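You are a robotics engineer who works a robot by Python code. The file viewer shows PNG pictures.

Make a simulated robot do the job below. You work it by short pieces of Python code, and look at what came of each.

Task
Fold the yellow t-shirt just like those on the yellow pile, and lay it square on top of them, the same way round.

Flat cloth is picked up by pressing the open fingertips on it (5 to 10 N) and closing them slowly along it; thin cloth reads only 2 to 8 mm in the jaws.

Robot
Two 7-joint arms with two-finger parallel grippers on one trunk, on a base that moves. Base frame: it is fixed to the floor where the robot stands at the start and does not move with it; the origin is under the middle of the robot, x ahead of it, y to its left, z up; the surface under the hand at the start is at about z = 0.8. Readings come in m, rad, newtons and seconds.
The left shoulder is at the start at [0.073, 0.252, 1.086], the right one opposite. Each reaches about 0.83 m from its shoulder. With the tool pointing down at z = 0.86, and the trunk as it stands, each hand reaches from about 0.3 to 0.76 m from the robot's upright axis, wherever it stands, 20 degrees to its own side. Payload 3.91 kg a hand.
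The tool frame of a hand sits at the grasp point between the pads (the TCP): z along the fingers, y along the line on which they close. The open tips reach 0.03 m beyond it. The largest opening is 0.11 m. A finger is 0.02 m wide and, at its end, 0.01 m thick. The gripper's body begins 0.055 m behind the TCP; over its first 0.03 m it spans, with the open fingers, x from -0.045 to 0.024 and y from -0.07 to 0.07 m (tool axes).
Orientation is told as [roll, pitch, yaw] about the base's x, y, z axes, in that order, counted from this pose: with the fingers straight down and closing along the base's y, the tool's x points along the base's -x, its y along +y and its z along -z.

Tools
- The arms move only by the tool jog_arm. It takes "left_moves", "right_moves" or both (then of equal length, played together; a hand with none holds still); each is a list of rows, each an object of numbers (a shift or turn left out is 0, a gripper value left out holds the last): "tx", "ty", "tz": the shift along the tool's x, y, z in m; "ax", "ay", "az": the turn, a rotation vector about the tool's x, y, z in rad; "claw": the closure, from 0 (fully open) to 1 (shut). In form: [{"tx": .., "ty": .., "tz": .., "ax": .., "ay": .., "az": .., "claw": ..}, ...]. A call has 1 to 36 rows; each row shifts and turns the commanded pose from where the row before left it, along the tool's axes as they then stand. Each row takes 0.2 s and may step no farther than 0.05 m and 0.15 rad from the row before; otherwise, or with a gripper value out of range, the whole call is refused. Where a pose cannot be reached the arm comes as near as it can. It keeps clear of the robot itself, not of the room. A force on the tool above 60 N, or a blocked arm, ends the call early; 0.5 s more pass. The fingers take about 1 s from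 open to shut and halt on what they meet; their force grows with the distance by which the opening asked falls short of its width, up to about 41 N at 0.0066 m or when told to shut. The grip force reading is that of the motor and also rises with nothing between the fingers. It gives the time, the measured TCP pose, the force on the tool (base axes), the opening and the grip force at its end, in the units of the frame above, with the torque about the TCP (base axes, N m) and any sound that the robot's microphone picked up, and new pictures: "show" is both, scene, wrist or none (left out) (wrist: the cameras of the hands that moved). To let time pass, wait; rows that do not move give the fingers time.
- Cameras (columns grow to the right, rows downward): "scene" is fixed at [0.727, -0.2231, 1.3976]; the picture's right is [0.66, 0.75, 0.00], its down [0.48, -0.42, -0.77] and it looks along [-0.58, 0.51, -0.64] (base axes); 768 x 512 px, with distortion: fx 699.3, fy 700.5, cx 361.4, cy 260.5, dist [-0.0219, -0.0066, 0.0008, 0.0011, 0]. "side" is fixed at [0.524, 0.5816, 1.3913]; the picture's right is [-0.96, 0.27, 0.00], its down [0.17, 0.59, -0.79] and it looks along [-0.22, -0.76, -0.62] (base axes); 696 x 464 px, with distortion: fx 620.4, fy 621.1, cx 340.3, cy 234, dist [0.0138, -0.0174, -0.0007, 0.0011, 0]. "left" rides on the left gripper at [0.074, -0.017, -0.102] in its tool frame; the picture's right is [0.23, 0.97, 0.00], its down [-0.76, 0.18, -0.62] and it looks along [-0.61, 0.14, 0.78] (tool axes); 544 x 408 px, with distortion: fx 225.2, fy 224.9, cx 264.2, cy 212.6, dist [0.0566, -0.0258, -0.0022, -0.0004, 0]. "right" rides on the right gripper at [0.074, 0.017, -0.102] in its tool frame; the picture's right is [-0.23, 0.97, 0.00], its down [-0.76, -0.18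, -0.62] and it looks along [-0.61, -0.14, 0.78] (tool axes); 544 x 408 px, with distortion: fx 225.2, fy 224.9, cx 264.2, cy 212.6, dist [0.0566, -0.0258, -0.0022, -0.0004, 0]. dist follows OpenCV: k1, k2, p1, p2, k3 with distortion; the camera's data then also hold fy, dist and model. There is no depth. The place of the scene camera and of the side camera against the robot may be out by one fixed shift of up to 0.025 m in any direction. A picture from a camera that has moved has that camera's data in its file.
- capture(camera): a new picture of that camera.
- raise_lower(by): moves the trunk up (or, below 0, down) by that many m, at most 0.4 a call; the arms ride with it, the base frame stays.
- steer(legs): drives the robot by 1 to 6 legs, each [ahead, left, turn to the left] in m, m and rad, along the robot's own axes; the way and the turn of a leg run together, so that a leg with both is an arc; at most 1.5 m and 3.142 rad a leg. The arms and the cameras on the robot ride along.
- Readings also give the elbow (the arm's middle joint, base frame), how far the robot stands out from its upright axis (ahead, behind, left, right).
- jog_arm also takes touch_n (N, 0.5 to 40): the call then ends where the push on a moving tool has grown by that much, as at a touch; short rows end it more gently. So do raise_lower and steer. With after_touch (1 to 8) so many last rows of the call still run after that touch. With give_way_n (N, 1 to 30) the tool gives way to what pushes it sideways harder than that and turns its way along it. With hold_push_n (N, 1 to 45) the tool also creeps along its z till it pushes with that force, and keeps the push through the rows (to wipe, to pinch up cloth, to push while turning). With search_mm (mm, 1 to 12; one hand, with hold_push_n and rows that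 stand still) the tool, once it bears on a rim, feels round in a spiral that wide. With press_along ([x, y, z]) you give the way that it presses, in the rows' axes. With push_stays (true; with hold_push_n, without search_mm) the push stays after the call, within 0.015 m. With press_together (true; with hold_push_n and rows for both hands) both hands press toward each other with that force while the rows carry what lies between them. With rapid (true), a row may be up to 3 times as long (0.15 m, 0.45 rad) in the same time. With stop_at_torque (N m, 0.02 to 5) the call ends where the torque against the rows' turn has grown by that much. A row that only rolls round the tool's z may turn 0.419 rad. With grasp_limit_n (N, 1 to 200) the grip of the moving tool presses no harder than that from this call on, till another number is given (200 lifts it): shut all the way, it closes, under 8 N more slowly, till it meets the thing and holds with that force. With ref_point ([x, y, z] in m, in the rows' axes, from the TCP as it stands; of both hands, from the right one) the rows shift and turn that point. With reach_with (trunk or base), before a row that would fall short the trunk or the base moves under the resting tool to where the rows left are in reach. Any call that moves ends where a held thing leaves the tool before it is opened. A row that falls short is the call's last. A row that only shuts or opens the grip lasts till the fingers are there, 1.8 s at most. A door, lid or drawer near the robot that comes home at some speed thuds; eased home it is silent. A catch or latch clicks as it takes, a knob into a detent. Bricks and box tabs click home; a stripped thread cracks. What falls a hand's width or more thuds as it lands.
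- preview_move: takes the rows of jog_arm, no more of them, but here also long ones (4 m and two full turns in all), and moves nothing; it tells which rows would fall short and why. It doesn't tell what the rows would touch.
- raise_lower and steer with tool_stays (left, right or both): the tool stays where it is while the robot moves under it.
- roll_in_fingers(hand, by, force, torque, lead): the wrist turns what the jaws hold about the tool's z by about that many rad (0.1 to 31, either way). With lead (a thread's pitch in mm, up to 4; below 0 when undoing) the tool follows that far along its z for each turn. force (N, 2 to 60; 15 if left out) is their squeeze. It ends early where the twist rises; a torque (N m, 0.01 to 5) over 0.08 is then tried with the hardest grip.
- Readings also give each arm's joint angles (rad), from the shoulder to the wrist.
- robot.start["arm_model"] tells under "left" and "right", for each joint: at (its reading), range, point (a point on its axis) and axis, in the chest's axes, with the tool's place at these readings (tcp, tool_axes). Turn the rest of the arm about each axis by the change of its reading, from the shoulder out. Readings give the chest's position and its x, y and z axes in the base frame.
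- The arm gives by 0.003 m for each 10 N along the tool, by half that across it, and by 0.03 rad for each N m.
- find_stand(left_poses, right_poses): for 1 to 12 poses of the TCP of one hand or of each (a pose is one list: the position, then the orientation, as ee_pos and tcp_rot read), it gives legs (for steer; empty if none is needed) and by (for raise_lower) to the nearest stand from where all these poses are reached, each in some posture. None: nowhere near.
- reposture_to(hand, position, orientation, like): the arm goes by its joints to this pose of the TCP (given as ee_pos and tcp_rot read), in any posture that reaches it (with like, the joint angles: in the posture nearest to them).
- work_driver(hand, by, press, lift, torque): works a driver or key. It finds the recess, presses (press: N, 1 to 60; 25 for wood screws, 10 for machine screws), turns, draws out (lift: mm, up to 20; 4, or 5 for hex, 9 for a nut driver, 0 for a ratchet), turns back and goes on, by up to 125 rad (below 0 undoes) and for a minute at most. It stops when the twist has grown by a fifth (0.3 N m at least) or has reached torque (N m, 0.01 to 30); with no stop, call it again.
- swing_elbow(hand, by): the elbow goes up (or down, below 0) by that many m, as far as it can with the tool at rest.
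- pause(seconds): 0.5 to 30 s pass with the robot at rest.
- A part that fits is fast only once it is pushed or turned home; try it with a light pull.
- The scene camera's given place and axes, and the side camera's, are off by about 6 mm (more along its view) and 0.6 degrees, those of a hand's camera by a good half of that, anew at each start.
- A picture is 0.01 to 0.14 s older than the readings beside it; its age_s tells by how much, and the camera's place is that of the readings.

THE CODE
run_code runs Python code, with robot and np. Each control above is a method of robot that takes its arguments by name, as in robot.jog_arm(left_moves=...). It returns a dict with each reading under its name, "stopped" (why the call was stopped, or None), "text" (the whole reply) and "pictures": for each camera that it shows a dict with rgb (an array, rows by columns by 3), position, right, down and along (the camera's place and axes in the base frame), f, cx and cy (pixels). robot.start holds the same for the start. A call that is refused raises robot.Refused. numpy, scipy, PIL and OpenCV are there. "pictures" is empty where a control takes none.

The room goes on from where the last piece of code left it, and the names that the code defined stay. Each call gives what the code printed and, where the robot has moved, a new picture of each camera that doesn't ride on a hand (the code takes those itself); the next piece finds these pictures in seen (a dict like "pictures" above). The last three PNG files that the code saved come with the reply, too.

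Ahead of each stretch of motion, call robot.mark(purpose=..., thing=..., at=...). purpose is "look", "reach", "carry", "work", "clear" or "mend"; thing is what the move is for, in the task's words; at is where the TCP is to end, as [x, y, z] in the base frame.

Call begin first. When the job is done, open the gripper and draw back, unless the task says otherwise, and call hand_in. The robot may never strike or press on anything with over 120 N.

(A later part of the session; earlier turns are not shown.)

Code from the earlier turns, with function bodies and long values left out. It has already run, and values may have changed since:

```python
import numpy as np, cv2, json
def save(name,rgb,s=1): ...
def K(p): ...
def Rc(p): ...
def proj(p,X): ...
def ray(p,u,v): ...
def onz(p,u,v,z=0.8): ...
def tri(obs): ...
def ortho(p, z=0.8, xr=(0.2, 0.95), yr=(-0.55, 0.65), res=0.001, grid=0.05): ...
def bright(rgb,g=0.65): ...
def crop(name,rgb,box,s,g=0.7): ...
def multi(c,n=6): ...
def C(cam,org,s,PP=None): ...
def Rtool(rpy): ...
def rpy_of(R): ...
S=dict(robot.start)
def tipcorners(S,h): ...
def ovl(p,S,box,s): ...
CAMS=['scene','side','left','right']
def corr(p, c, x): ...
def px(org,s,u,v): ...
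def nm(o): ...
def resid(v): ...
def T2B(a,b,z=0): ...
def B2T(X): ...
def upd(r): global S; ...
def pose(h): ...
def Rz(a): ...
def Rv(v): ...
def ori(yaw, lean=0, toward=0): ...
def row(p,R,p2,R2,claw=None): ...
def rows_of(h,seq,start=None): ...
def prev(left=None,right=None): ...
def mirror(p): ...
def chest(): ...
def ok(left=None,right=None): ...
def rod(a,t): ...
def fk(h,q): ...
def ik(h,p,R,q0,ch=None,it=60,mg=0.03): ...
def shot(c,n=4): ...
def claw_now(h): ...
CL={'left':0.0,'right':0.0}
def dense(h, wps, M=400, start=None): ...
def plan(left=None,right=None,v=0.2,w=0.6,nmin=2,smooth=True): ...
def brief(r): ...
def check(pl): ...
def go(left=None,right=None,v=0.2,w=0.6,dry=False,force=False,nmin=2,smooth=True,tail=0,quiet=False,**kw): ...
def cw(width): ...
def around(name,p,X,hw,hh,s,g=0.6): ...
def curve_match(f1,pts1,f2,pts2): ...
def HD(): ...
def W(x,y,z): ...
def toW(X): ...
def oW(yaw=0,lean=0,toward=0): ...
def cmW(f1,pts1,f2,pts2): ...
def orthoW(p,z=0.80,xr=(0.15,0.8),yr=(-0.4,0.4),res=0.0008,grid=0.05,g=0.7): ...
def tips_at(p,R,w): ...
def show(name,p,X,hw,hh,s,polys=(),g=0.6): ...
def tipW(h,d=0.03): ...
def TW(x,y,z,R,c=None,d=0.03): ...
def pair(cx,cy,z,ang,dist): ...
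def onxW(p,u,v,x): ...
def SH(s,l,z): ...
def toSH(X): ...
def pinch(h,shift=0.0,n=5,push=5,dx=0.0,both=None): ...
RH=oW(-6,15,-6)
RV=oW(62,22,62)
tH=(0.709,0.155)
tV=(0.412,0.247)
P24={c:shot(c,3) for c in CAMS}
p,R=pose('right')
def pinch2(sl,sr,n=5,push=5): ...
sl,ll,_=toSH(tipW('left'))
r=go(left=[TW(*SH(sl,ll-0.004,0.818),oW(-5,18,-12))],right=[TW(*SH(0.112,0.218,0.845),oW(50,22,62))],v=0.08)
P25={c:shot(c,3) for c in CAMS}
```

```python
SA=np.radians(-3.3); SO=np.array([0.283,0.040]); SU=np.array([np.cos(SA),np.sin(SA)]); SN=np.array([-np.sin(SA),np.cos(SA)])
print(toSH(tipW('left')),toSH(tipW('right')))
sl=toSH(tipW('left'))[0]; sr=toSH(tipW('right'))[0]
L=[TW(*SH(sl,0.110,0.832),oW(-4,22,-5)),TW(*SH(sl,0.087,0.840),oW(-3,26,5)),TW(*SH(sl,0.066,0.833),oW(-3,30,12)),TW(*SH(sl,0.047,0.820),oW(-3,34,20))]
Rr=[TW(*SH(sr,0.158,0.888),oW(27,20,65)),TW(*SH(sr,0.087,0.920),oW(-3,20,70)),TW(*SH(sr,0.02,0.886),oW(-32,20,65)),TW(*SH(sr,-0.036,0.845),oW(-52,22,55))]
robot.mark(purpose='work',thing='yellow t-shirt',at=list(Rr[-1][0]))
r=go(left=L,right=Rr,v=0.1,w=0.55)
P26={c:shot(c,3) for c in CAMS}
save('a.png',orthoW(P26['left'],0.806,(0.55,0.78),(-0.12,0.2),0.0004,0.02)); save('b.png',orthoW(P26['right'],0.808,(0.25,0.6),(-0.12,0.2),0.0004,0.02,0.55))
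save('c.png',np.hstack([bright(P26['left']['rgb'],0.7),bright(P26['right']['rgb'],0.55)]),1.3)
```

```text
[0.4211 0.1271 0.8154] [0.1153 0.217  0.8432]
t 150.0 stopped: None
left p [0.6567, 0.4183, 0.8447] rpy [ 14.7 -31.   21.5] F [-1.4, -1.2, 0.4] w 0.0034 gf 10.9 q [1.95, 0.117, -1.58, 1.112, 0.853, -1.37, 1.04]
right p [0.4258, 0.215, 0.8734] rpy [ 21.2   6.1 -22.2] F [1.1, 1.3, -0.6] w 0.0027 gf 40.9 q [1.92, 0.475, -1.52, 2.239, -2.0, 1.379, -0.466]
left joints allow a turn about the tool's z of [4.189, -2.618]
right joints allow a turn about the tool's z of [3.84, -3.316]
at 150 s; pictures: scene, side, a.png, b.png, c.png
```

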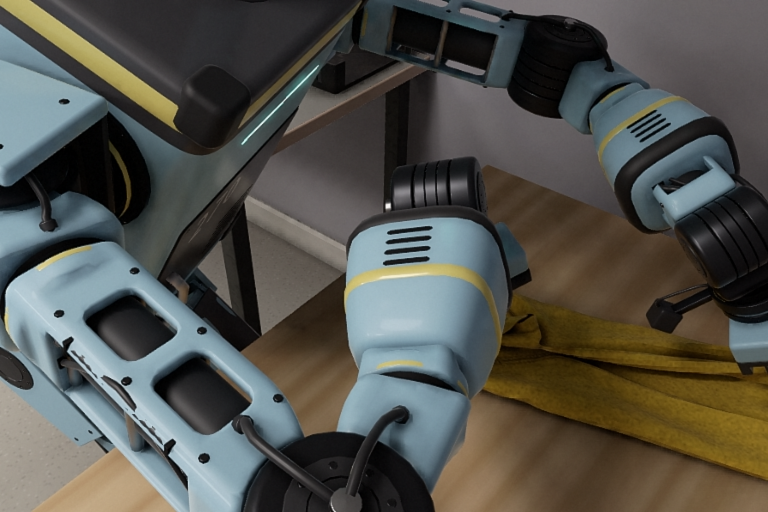

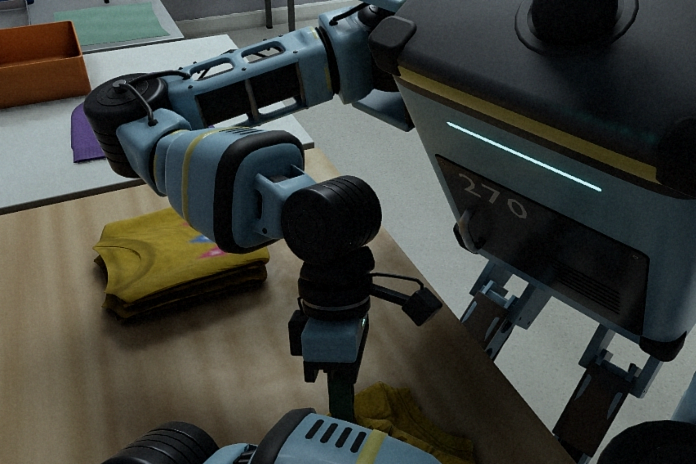

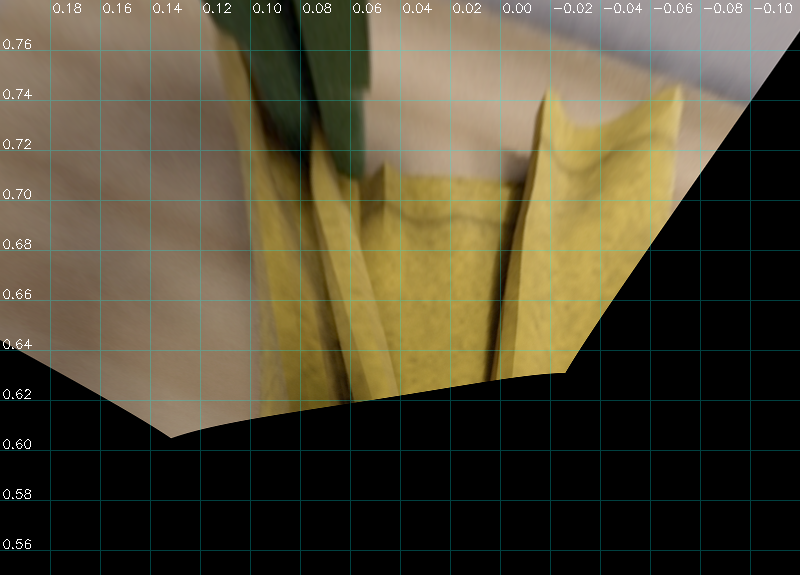

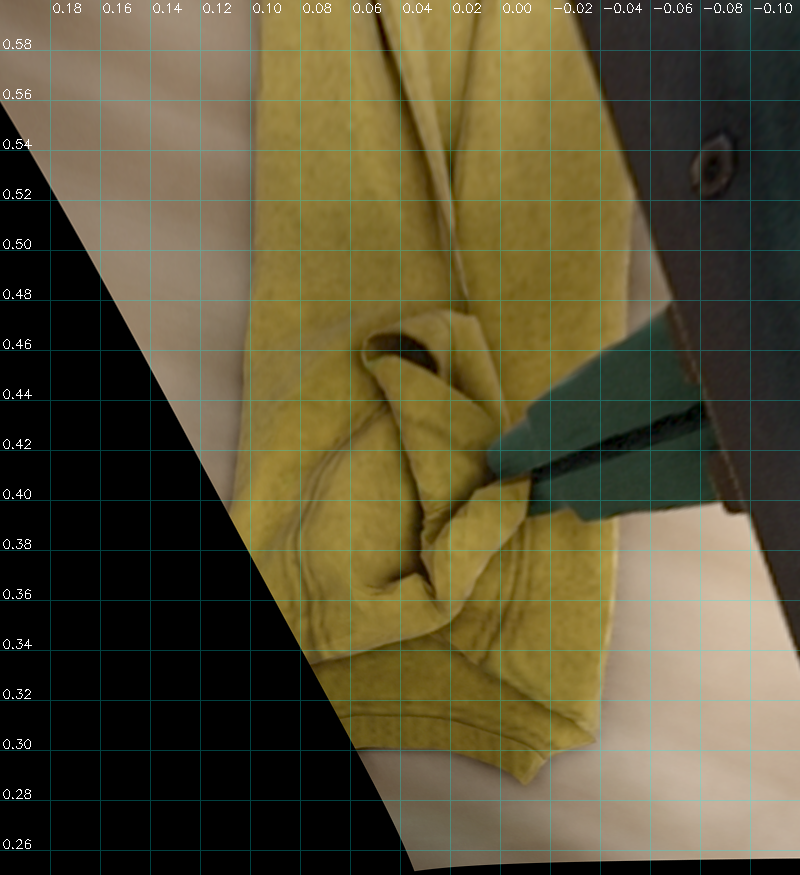

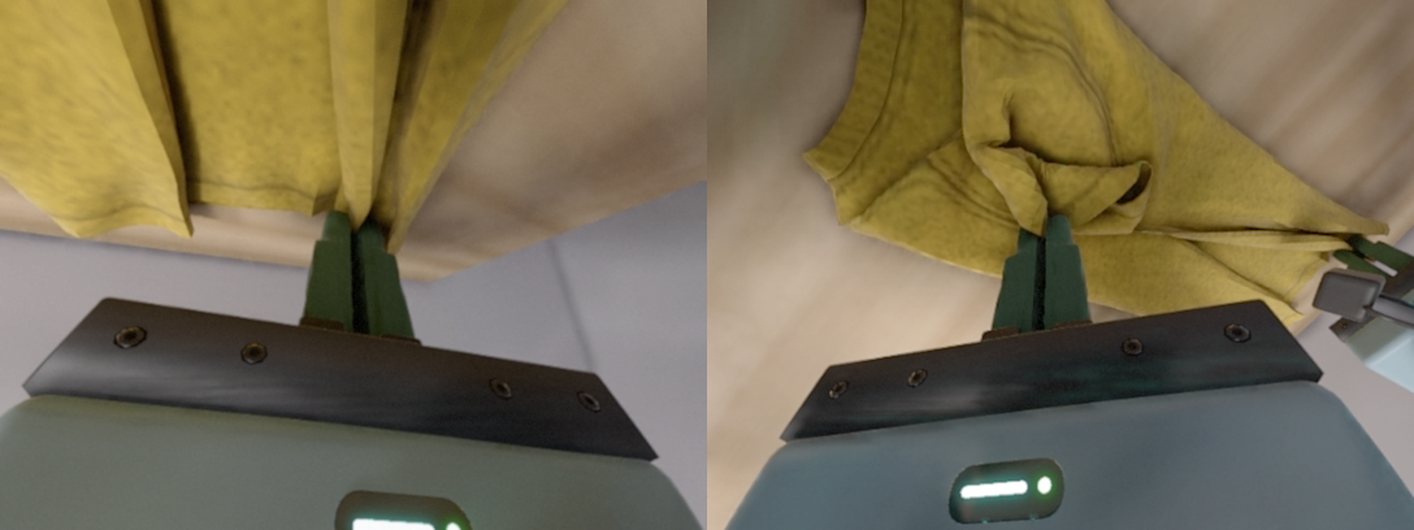

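```python
save('a.png',orthoW(P26['scene'],0.805,(0.22,0.76),(-0.15,0.25),0.0006,0.05,0.5))
crop('b.png',P26['right']['rgb'],(60,0,420,230),3.4,0.55)
print(toSH(tipW('left')),toSH(tipW('right')))
```

```text
[0.4204 0.0471 0.8198] [ 0.1156 -0.0361  0.8456]
at 150 s; pictures: a.png, b.png
```

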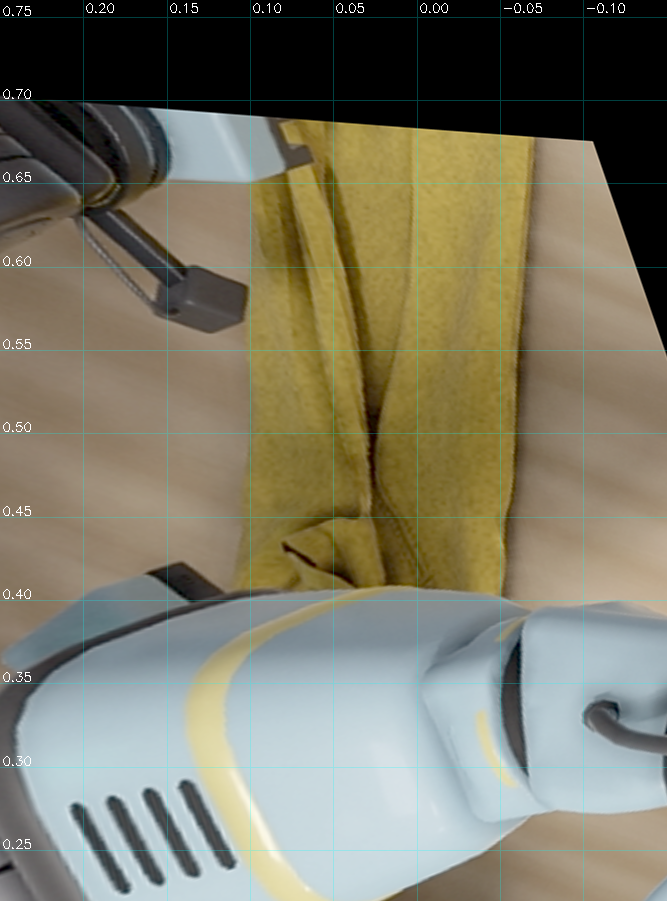

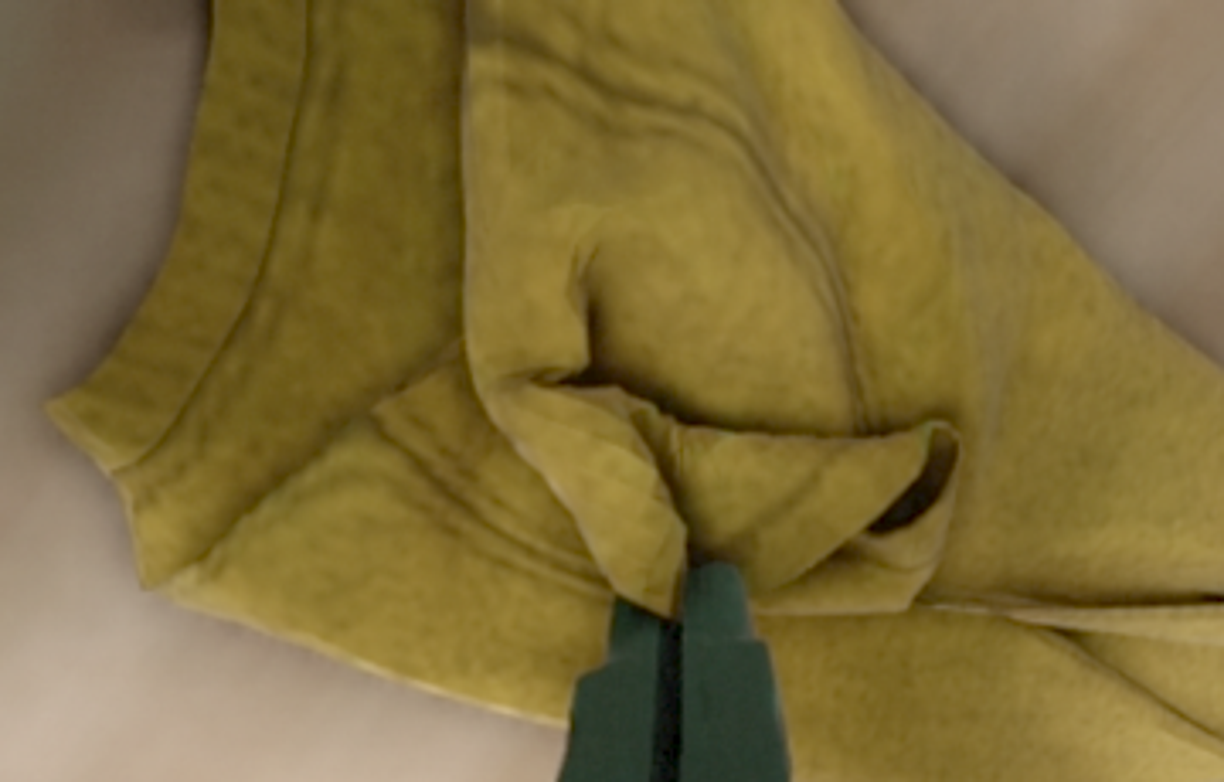

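```python
robot.mark(purpose='mend',thing='sleeve of the yellow t-shirt',at=list(W(0.415,-0.01,0.88)))
r=go(left=[TW(*SH(0.418,0.047,0.824),oW(-3,32,20)),TW(*SH(0.418,0.045,0.820),oW(-3,32,20))],right=[TW(*SH(0.138,-0.015,0.878),oW(-42,22,55)),TW(*SH(0.134,-0.042,0.852),oW(-45,24,58))],v=0.06)
P27={c:shot(c,3) for c in CAMS}
save('a.png',orthoW(P27['scene'],0.805,(0.22,0.76),(-0.15,0.25),0.0006,0.05,0.5))
crop('b.png',P27['right']['rgb'],(60,0,500,240),2.8,0.55)
save('c.png',orthoW(P27['right'],0.808,(0.25,0.75),(-0.12,0.2),0.0005,0.02,0.55))
```

```text
t 152.5 stopped: None
left p [0.6561, 0.4162, 0.8451] rpy [ 13.8 -29.4  21.6] F [-0.2, -0.6, 0.8] w 0.0034 gf 10.5 q [1.948, 0.113, -1.564, 1.1, 0.88, -1.377, 1.012]
right p [0.4449, 0.216, 0.8791] rpy [ 23.1   5.1 -15.5] F [-0.2, 0.5, 0.0] w 0.0027 gf 41.1 q [1.936, 0.527, -1.513, 2.211, -1.963, 1.312, -0.654]
left joints allow a turn about the tool's z of [4.189, -2.618]
right joints allow a turn about the tool's z of [4.014, -2.443]
at 153 s; pictures: scene, side, a.png, b.png, c.png
```

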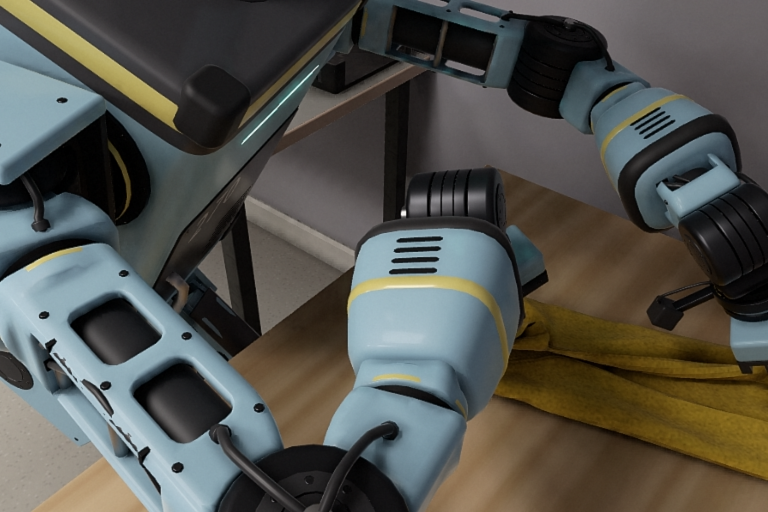

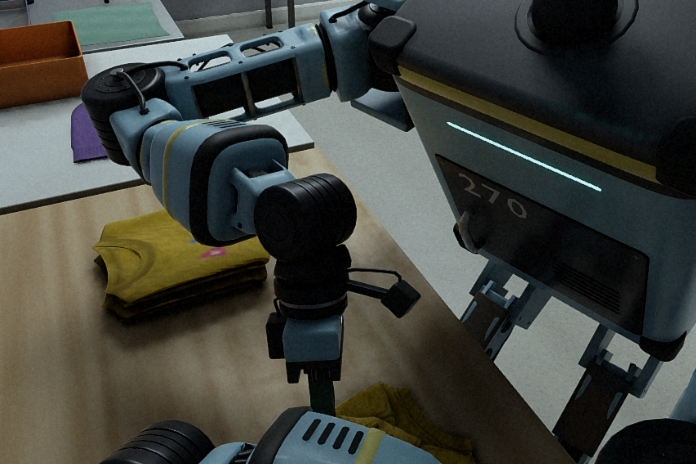

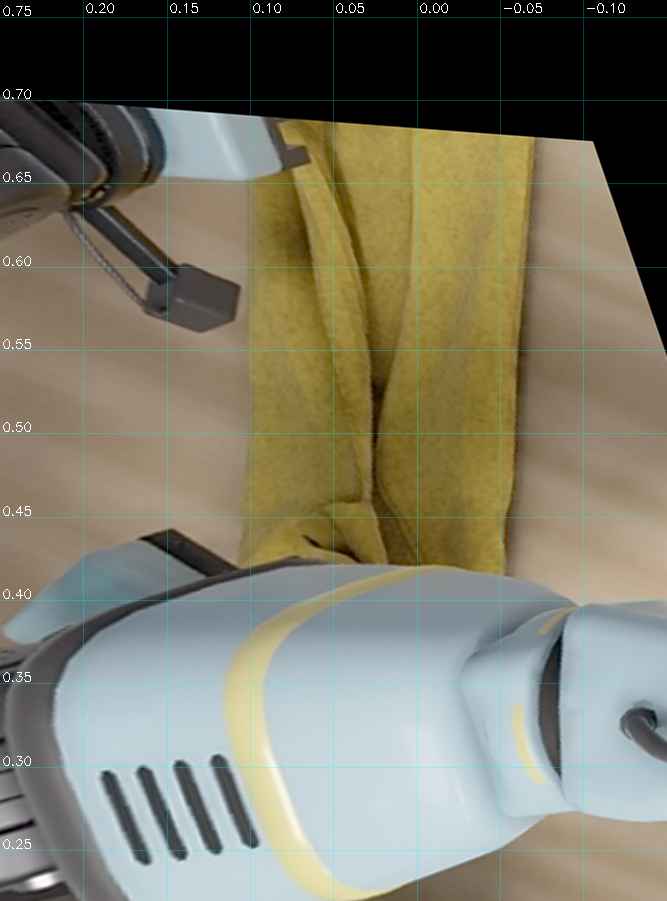

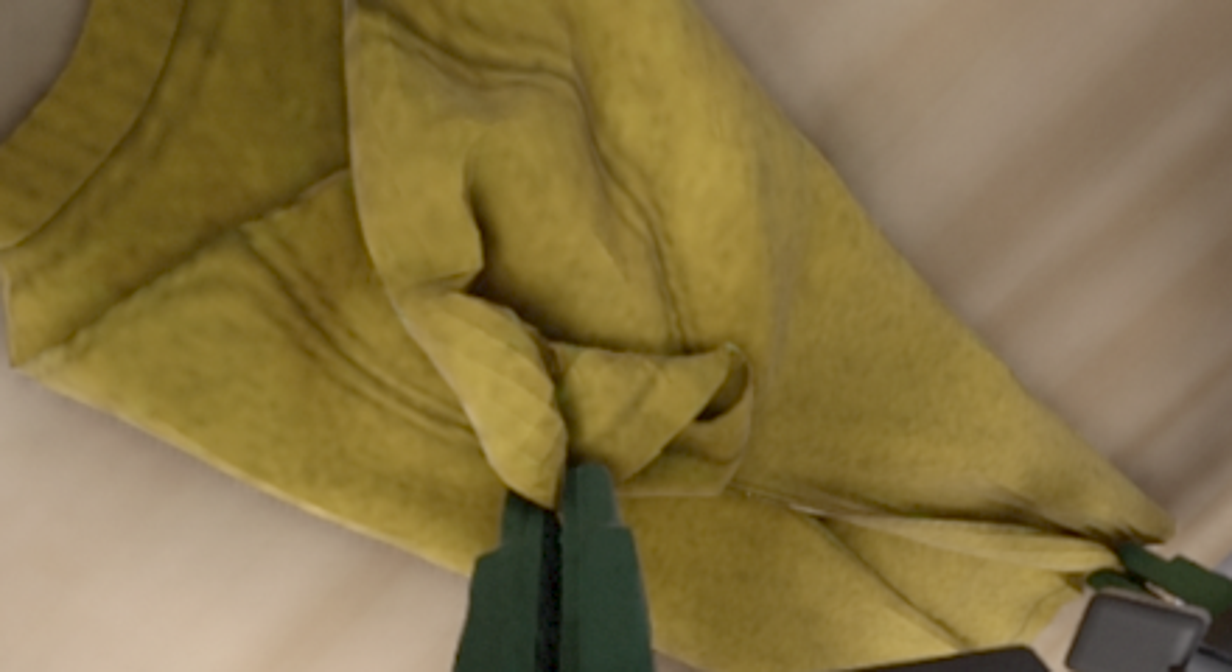

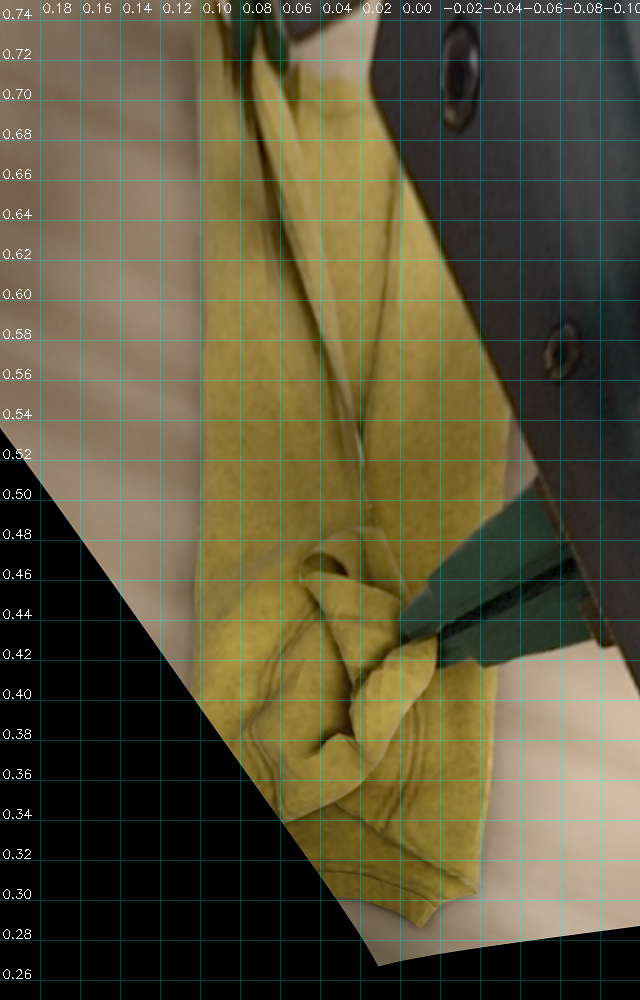

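```python
robot.mark(purpose='mend',thing='sleeve of the yellow t-shirt',at=list(W(0.41,0.17,0.93)))
L=[TW(*SH(0.418,0.066,0.834),oW(-3,29,12)),TW(*SH(0.418,0.087,0.840),oW(-3,26,5)),TW(*SH(0.418,0.104,0.835),oW(-4,24,0))]
Rr=[TW(*SH(0.132,0.01,0.898),oW(-28,20,45)),TW(*SH(0.130,0.08,0.925),oW(-3,15,30)),TW(*SH(0.130,0.14,0.908),oW(18,15,30))]
r=go(left=L,right=Rr,v=0.1,w=0.55)
P28={c:shot(c,3) for c in CAMS}
save('a.png',orthoW(P28['scene'],0.805,(0.22,0.76),(-0.15,0.3),0.0006,0.05,0.5))
save('b.png',bright(P28['right']['rgb'],0.55),2.2)
```

```text
t 155.9 stopped: None
left p [0.6313, 0.4753, 0.8632] rpy [  2.  -23.8  23.9] F [-0.1, -0.5, 0.1] w 0.0034 gf 10.8 q [1.951, 0.321, -1.45, 1.178, 1.086, -1.309, 0.817]
right p [0.3629, 0.3853, 0.9377] rpy [  3.6 -14.6  45.8] F [-0.3, -0.1, -0.3] w 0.0026 gf 41.5 q [2.196, -0.169, -1.546, 1.559, -1.728, 1.482, -1.714]
left joints allow a turn about the tool's z of [3.84, -2.443]
right joints allow a turn about the tool's z of [4.887, -1.222]
at 156 s; pictures: scene, side, a.png, b.png
```

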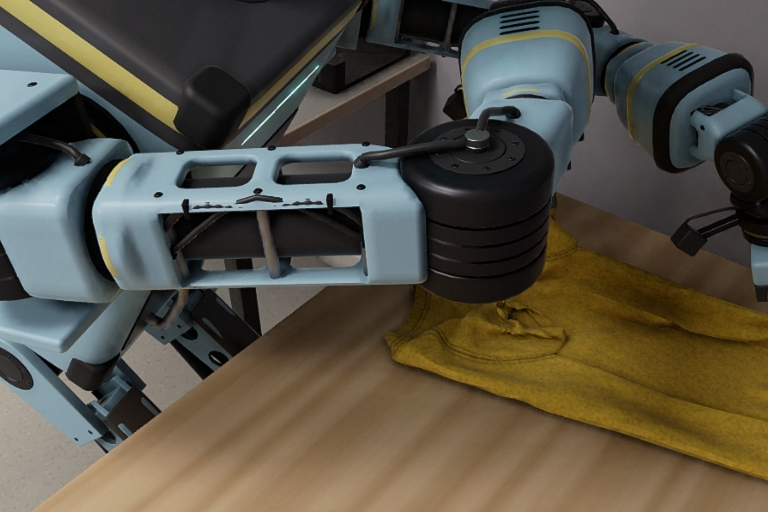

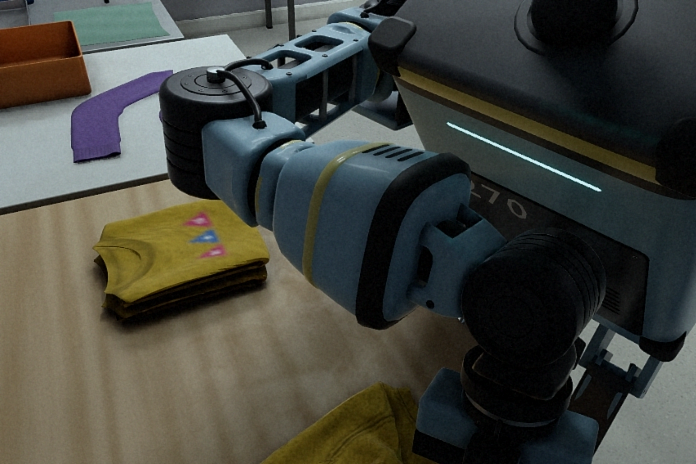

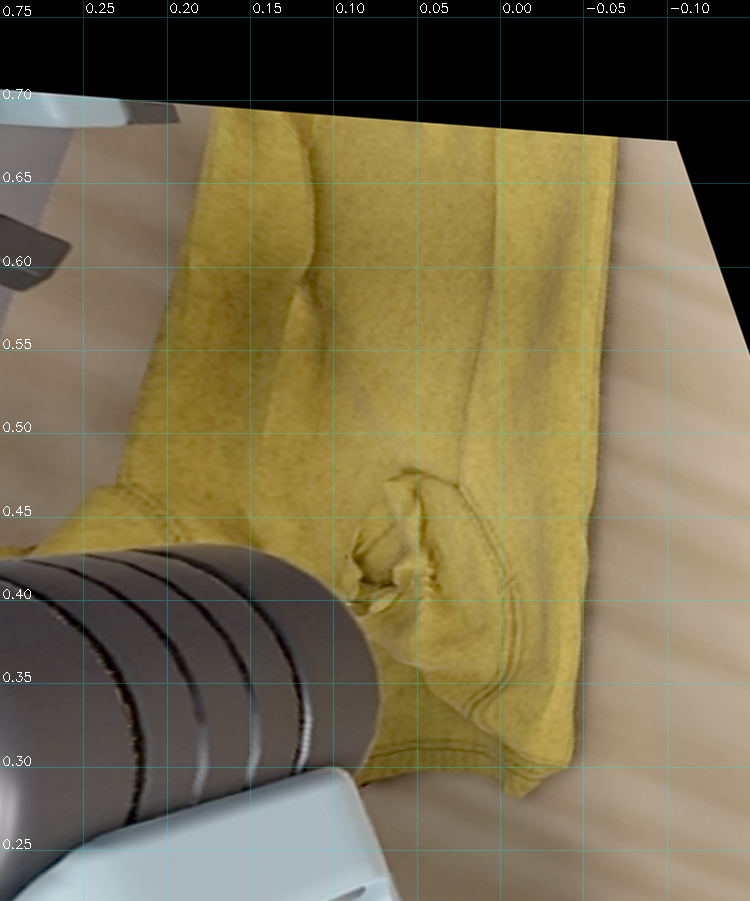

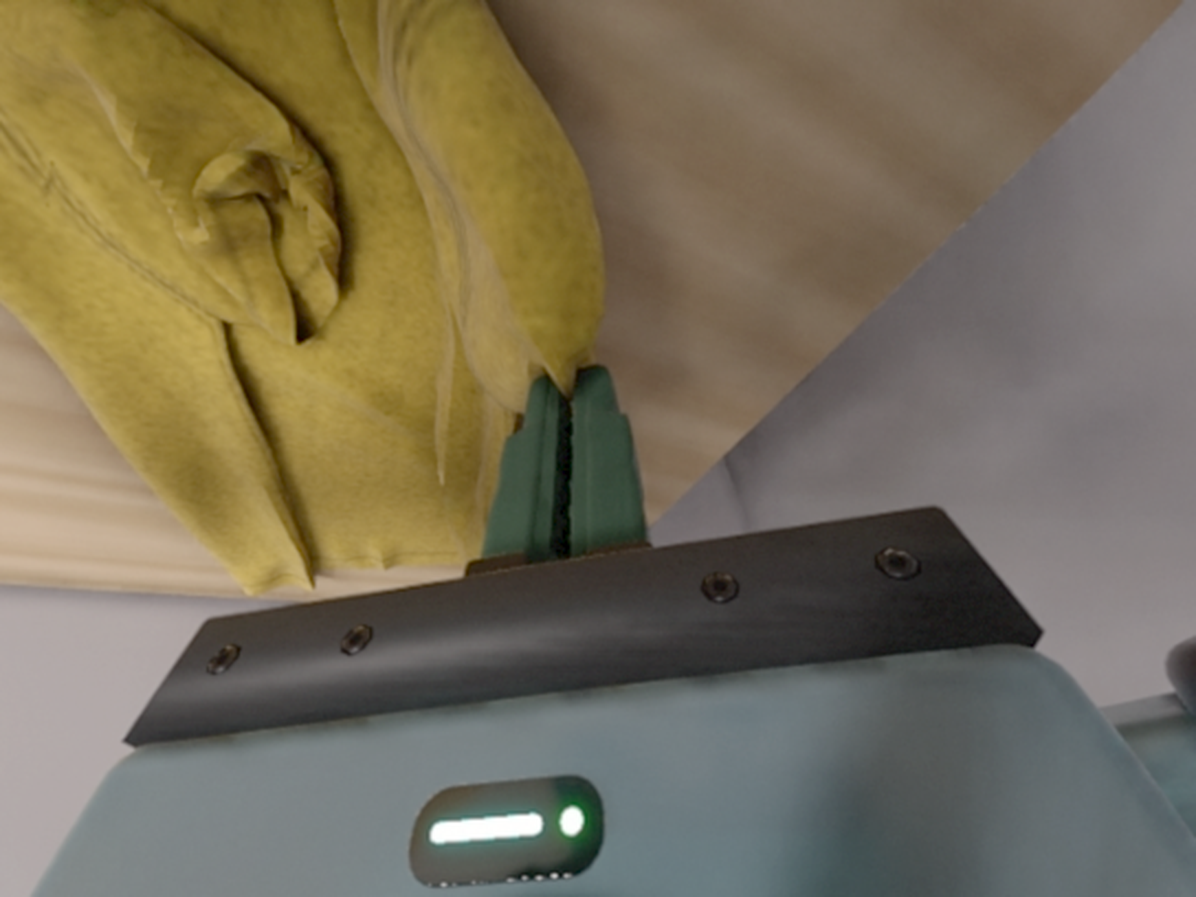

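```python
robot.mark(purpose='work',thing='yellow t-shirt',at=list(W(0.41,0.0,0.875)))
L=[TW(*SH(0.418,0.087,0.840),oW(-3,26,5)),TW(*SH(0.418,0.068,0.835),oW(-3,28,12)),TW(*SH(0.418,0.052,0.826),oW(-3,31,18)),TW(*SH(0.418,0.046,0.820),oW(-3,32,20))]
Rr=[TW(*SH(0.130,0.087,0.922),oW(0,18,20)),TW(*SH(0.130,0.025,0.902),oW(-22,22,15)),TW(*SH(0.130,-0.018,0.868),oW(-38,26,15)),TW(*SH(0.130,-0.032,0.848),oW(-45,28,15))]
r=go(left=L,right=Rr,v=0.1,w=0.55)
P29={c:shot(c,3) for c in CAMS}
save('a.png',orthoW(P29['scene'],0.805,(0.22,0.76),(-0.15,0.25),0.0006,0.05,0.5))
save('b.png',bright(P29['right']['rgb'],0.55),2.2)
save('c.png',orthoW(P29['right'],0.81,(0.25,0.75),(-0.12,0.2),0.0005,0.02,0.55))
```

```text
t 159.2 stopped: None
left p [0.6551, 0.4171, 0.8453] rpy [ 13.4 -29.1  22.1] F [-0.3, -0.2, 0.0] w 0.0034 gf 10.9 q [1.948, 0.117, -1.555, 1.103, 0.881, -1.382, 1.012]
right p [0.4287, 0.2258, 0.875] rpy [ 24.8 -13.8 -19.6] F [0.0, 0.0, -0.2] w 0.0026 gf 41.0 q [2.063, 0.3, -1.684, 2.246, -2.169, 1.566, -0.384]
left joints allow a turn about the tool's z of [4.189, -2.618]
right joints allow a turn about the tool's z of [3.84, -3.142]
at 159 s; pictures: scene, side, a.png, b.png, c.png
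```

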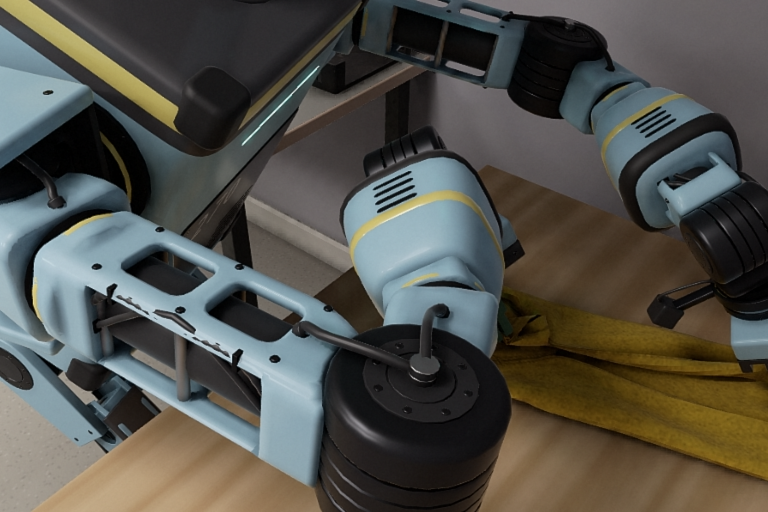

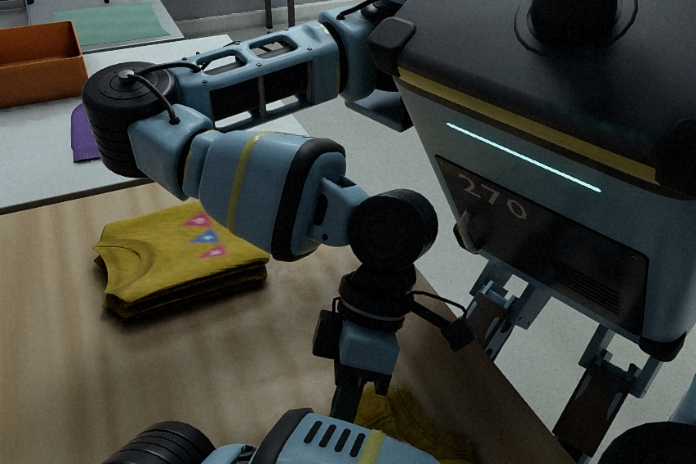

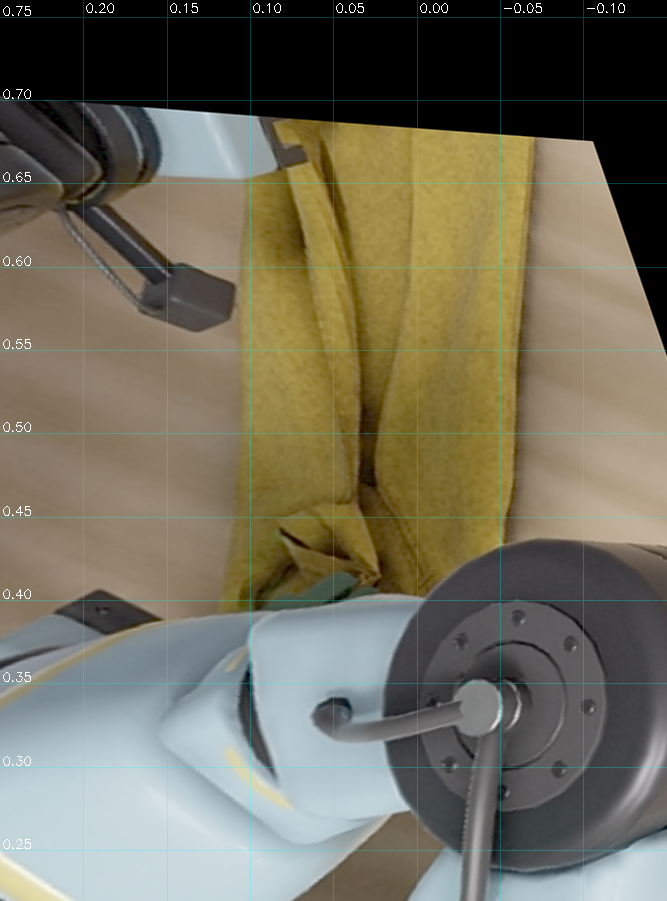

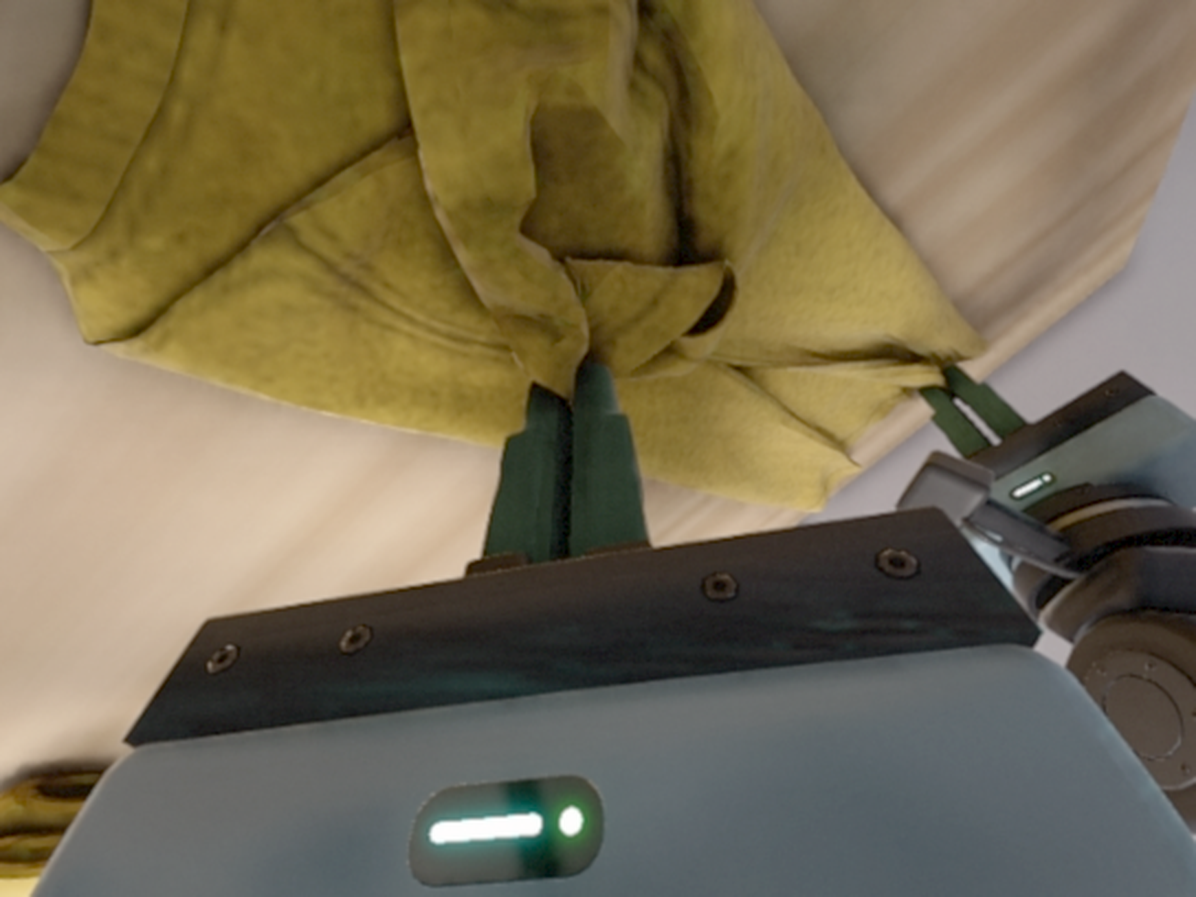

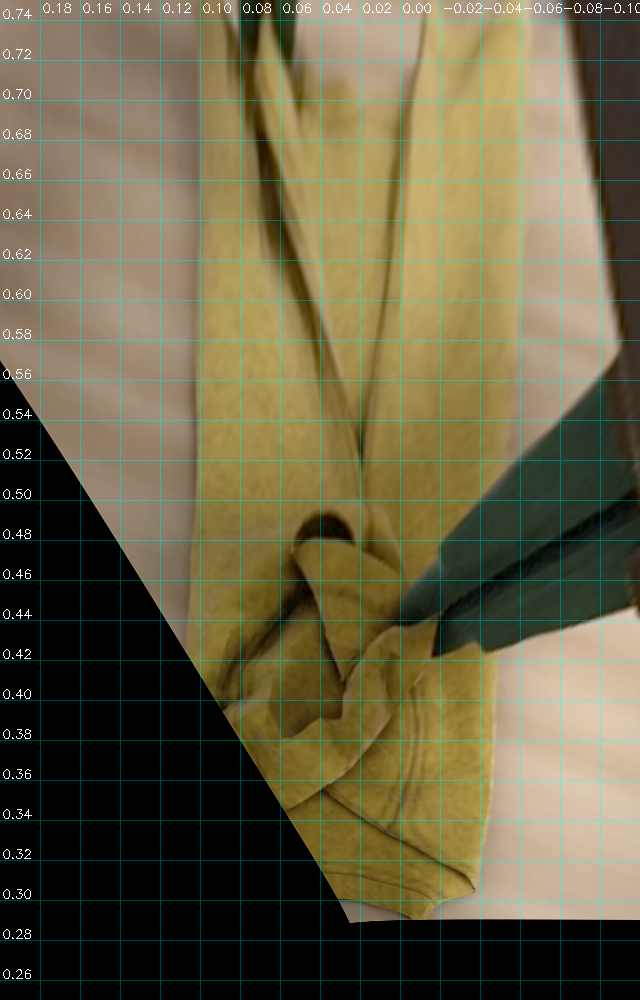

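```python
Rl=oW(-3,32,20); Rr_=oW(-45,25,25)
robot.mark(purpose='clear',thing='yellow t-shirt',at=list(W(0.40,-0.06,0.95)))
a=TW(*SH(0.418,0.043,0.816),Rl); b=TW(*SH(0.130,-0.040,0.832),Rr_)
r=go(left=[a,(a[0],Rl,cw(0.03))],right=[b,(b[0],Rr_,cw(0.03))],v=0.05,tail=1,quiet=True)
d=lambda x,y,z: W(x,y,z)-W(0,0,0)
L=[(a[0]-0.02*Rl[:,2]+d(0,-0.008,0.02),Rl,cw(0.034)),(W(0.60,0.09,0.97),oW(-10,20,0),cw(0.04)),(W(0.50,0.14,1.0),oW(-20,8,-30),cw(0.06))]
Rr=[(b[0]-0.015*Rr_[:,2]+d(0,-0.012,0.02),Rr_,cw(0.034)),(W(0.38,-0.07,0.95),oW(-25,10,25),cw(0.045)),(W(0.36,-0.09,1.0),oW(0,0,0),cw(0.06))]
r=go(left=L,right=Rr,v=0.2)
P30={c:shot(c,3) for c in CAMS}
save('a.png',np.hstack([orthoW(P30['left'],0.808,(0.25,0.78),(-0.12,0.2),0.0005,0.05,0.6),orthoW(P30['right'],0.808,(0.25,0.78),(-0.12,0.2),0.0005,0.05,0.55)]))
save('b.png',bright(P30['right']['rgb'],0.55),2.2); crop('c.png',P30['scene']['rgb'],(400,250,768,500),3.4,0.5)
```

```text
t 164.0 stopped: None
left p [0.4503, 0.4019, 1.0003] rpy [-1.2 -7.8  8.4] F [0.4, -0.2, -0.3] w 0.06 gf 0.2 q [2.079, 0.613, -1.234, 1.859, 1.55, -1.784, 0.876]
right p [0.4365, 0.1322, 1.0005] rpy [ 0.3  0.  28.3] F [-0.4, 0.3, -0.3] w 0.0604 gf 0.0 q [2.276, 0.538, -1.4, 2.194, -1.297, 1.688, -1.452]
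left joints allow a turn about the tool's z of [3.84, -2.094]
right joints allow a turn about the tool's z of [4.712, -1.571]
at 164 s; pictures: scene, side, a.png, b.png, c.png
```

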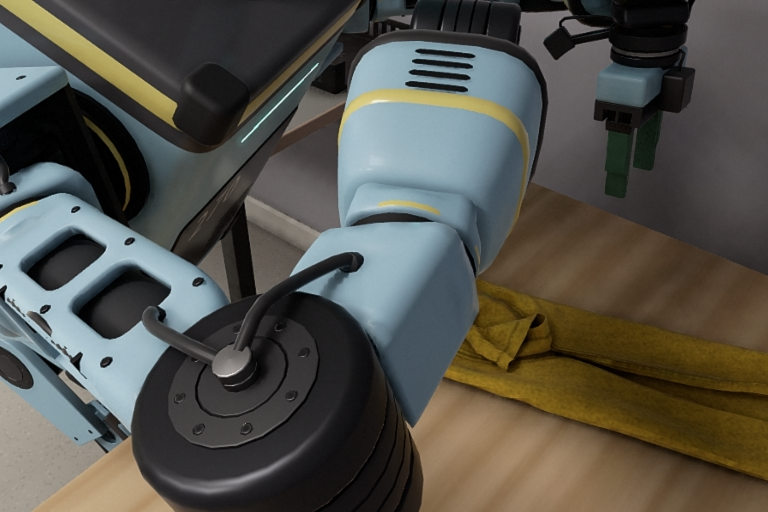

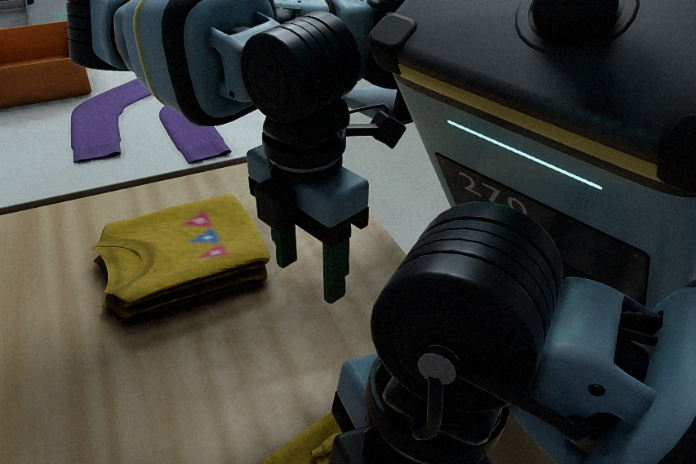

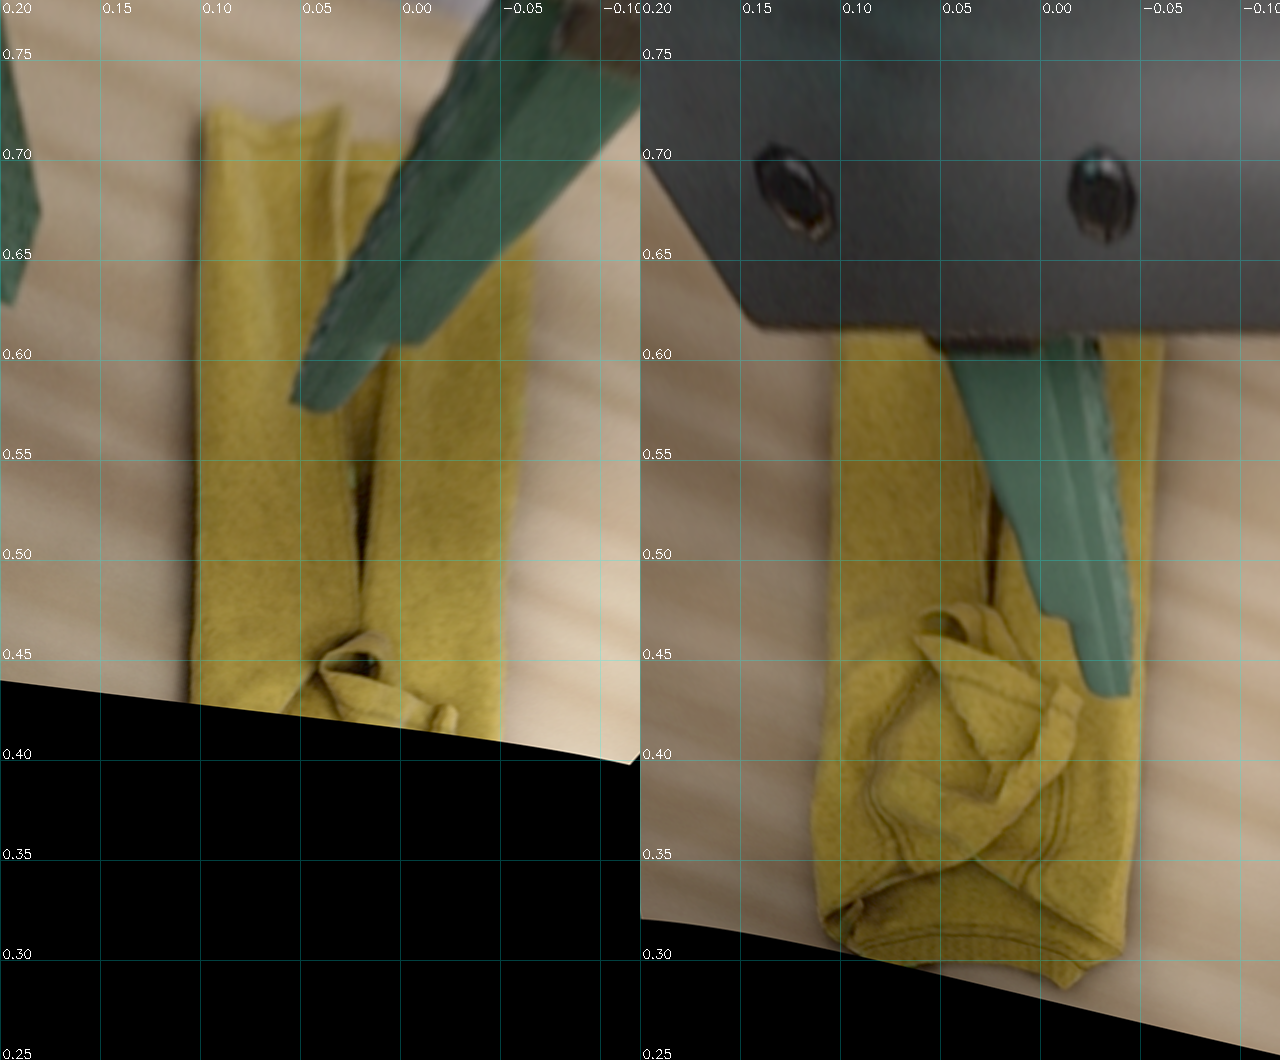

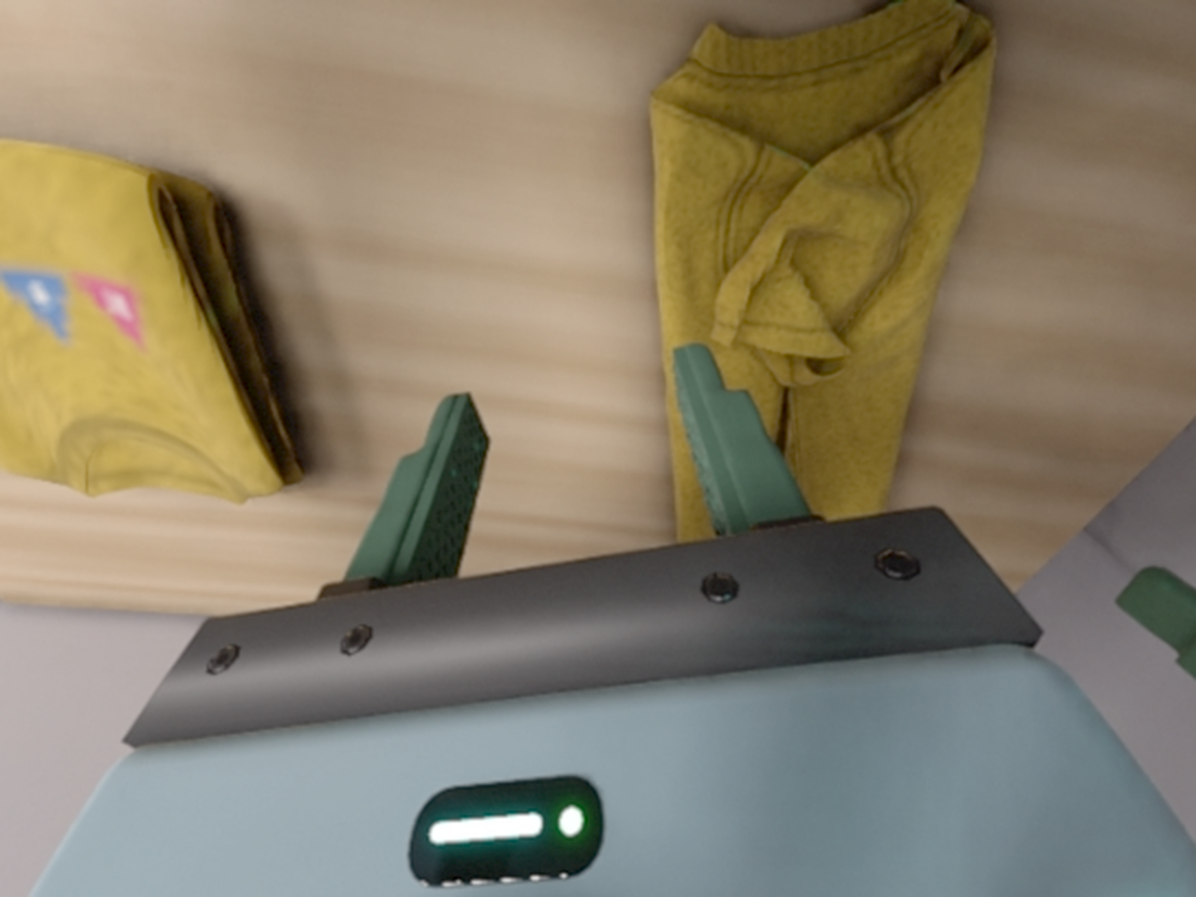

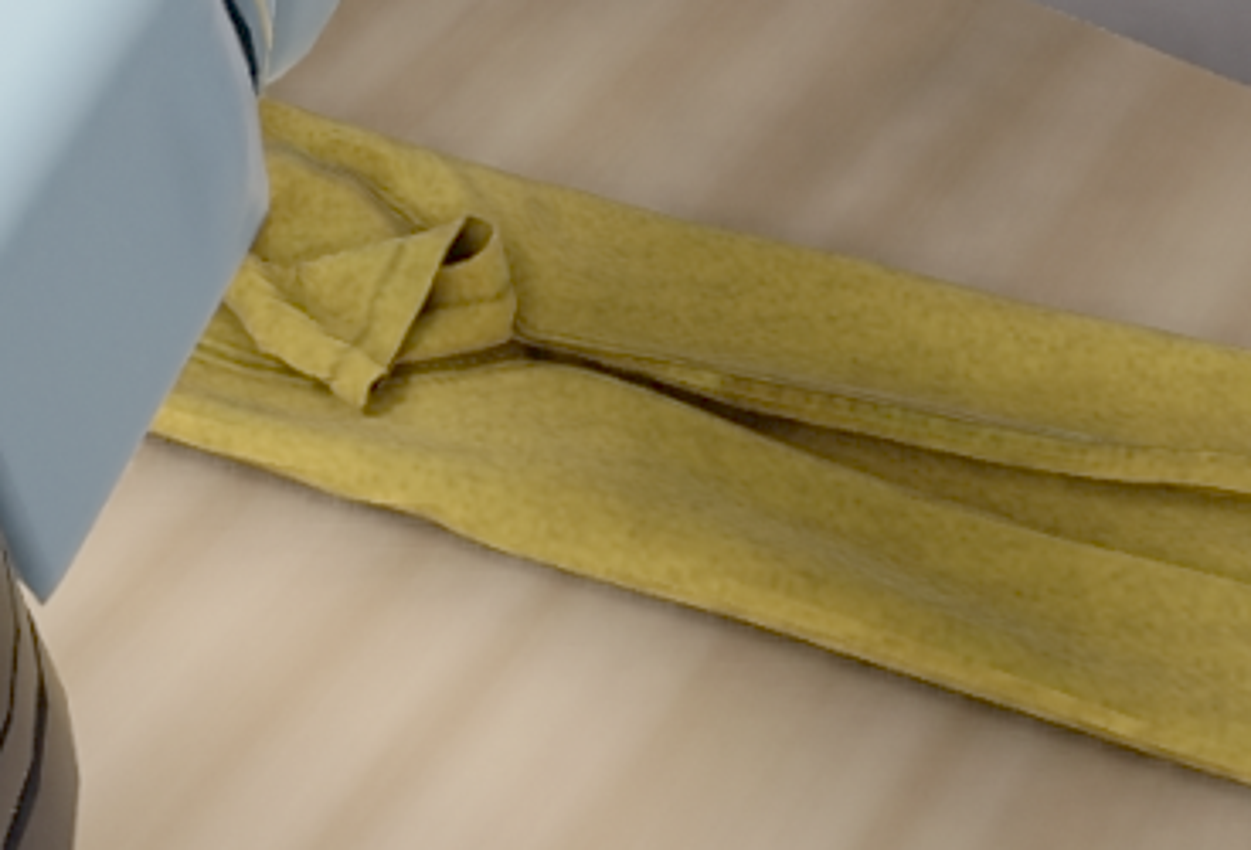

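```python
import inspect
P31={c:shot(c) for c in ['scene','side','left','right']}
```

```text
at 164 s; pictures: none, as the robot has not moved
```

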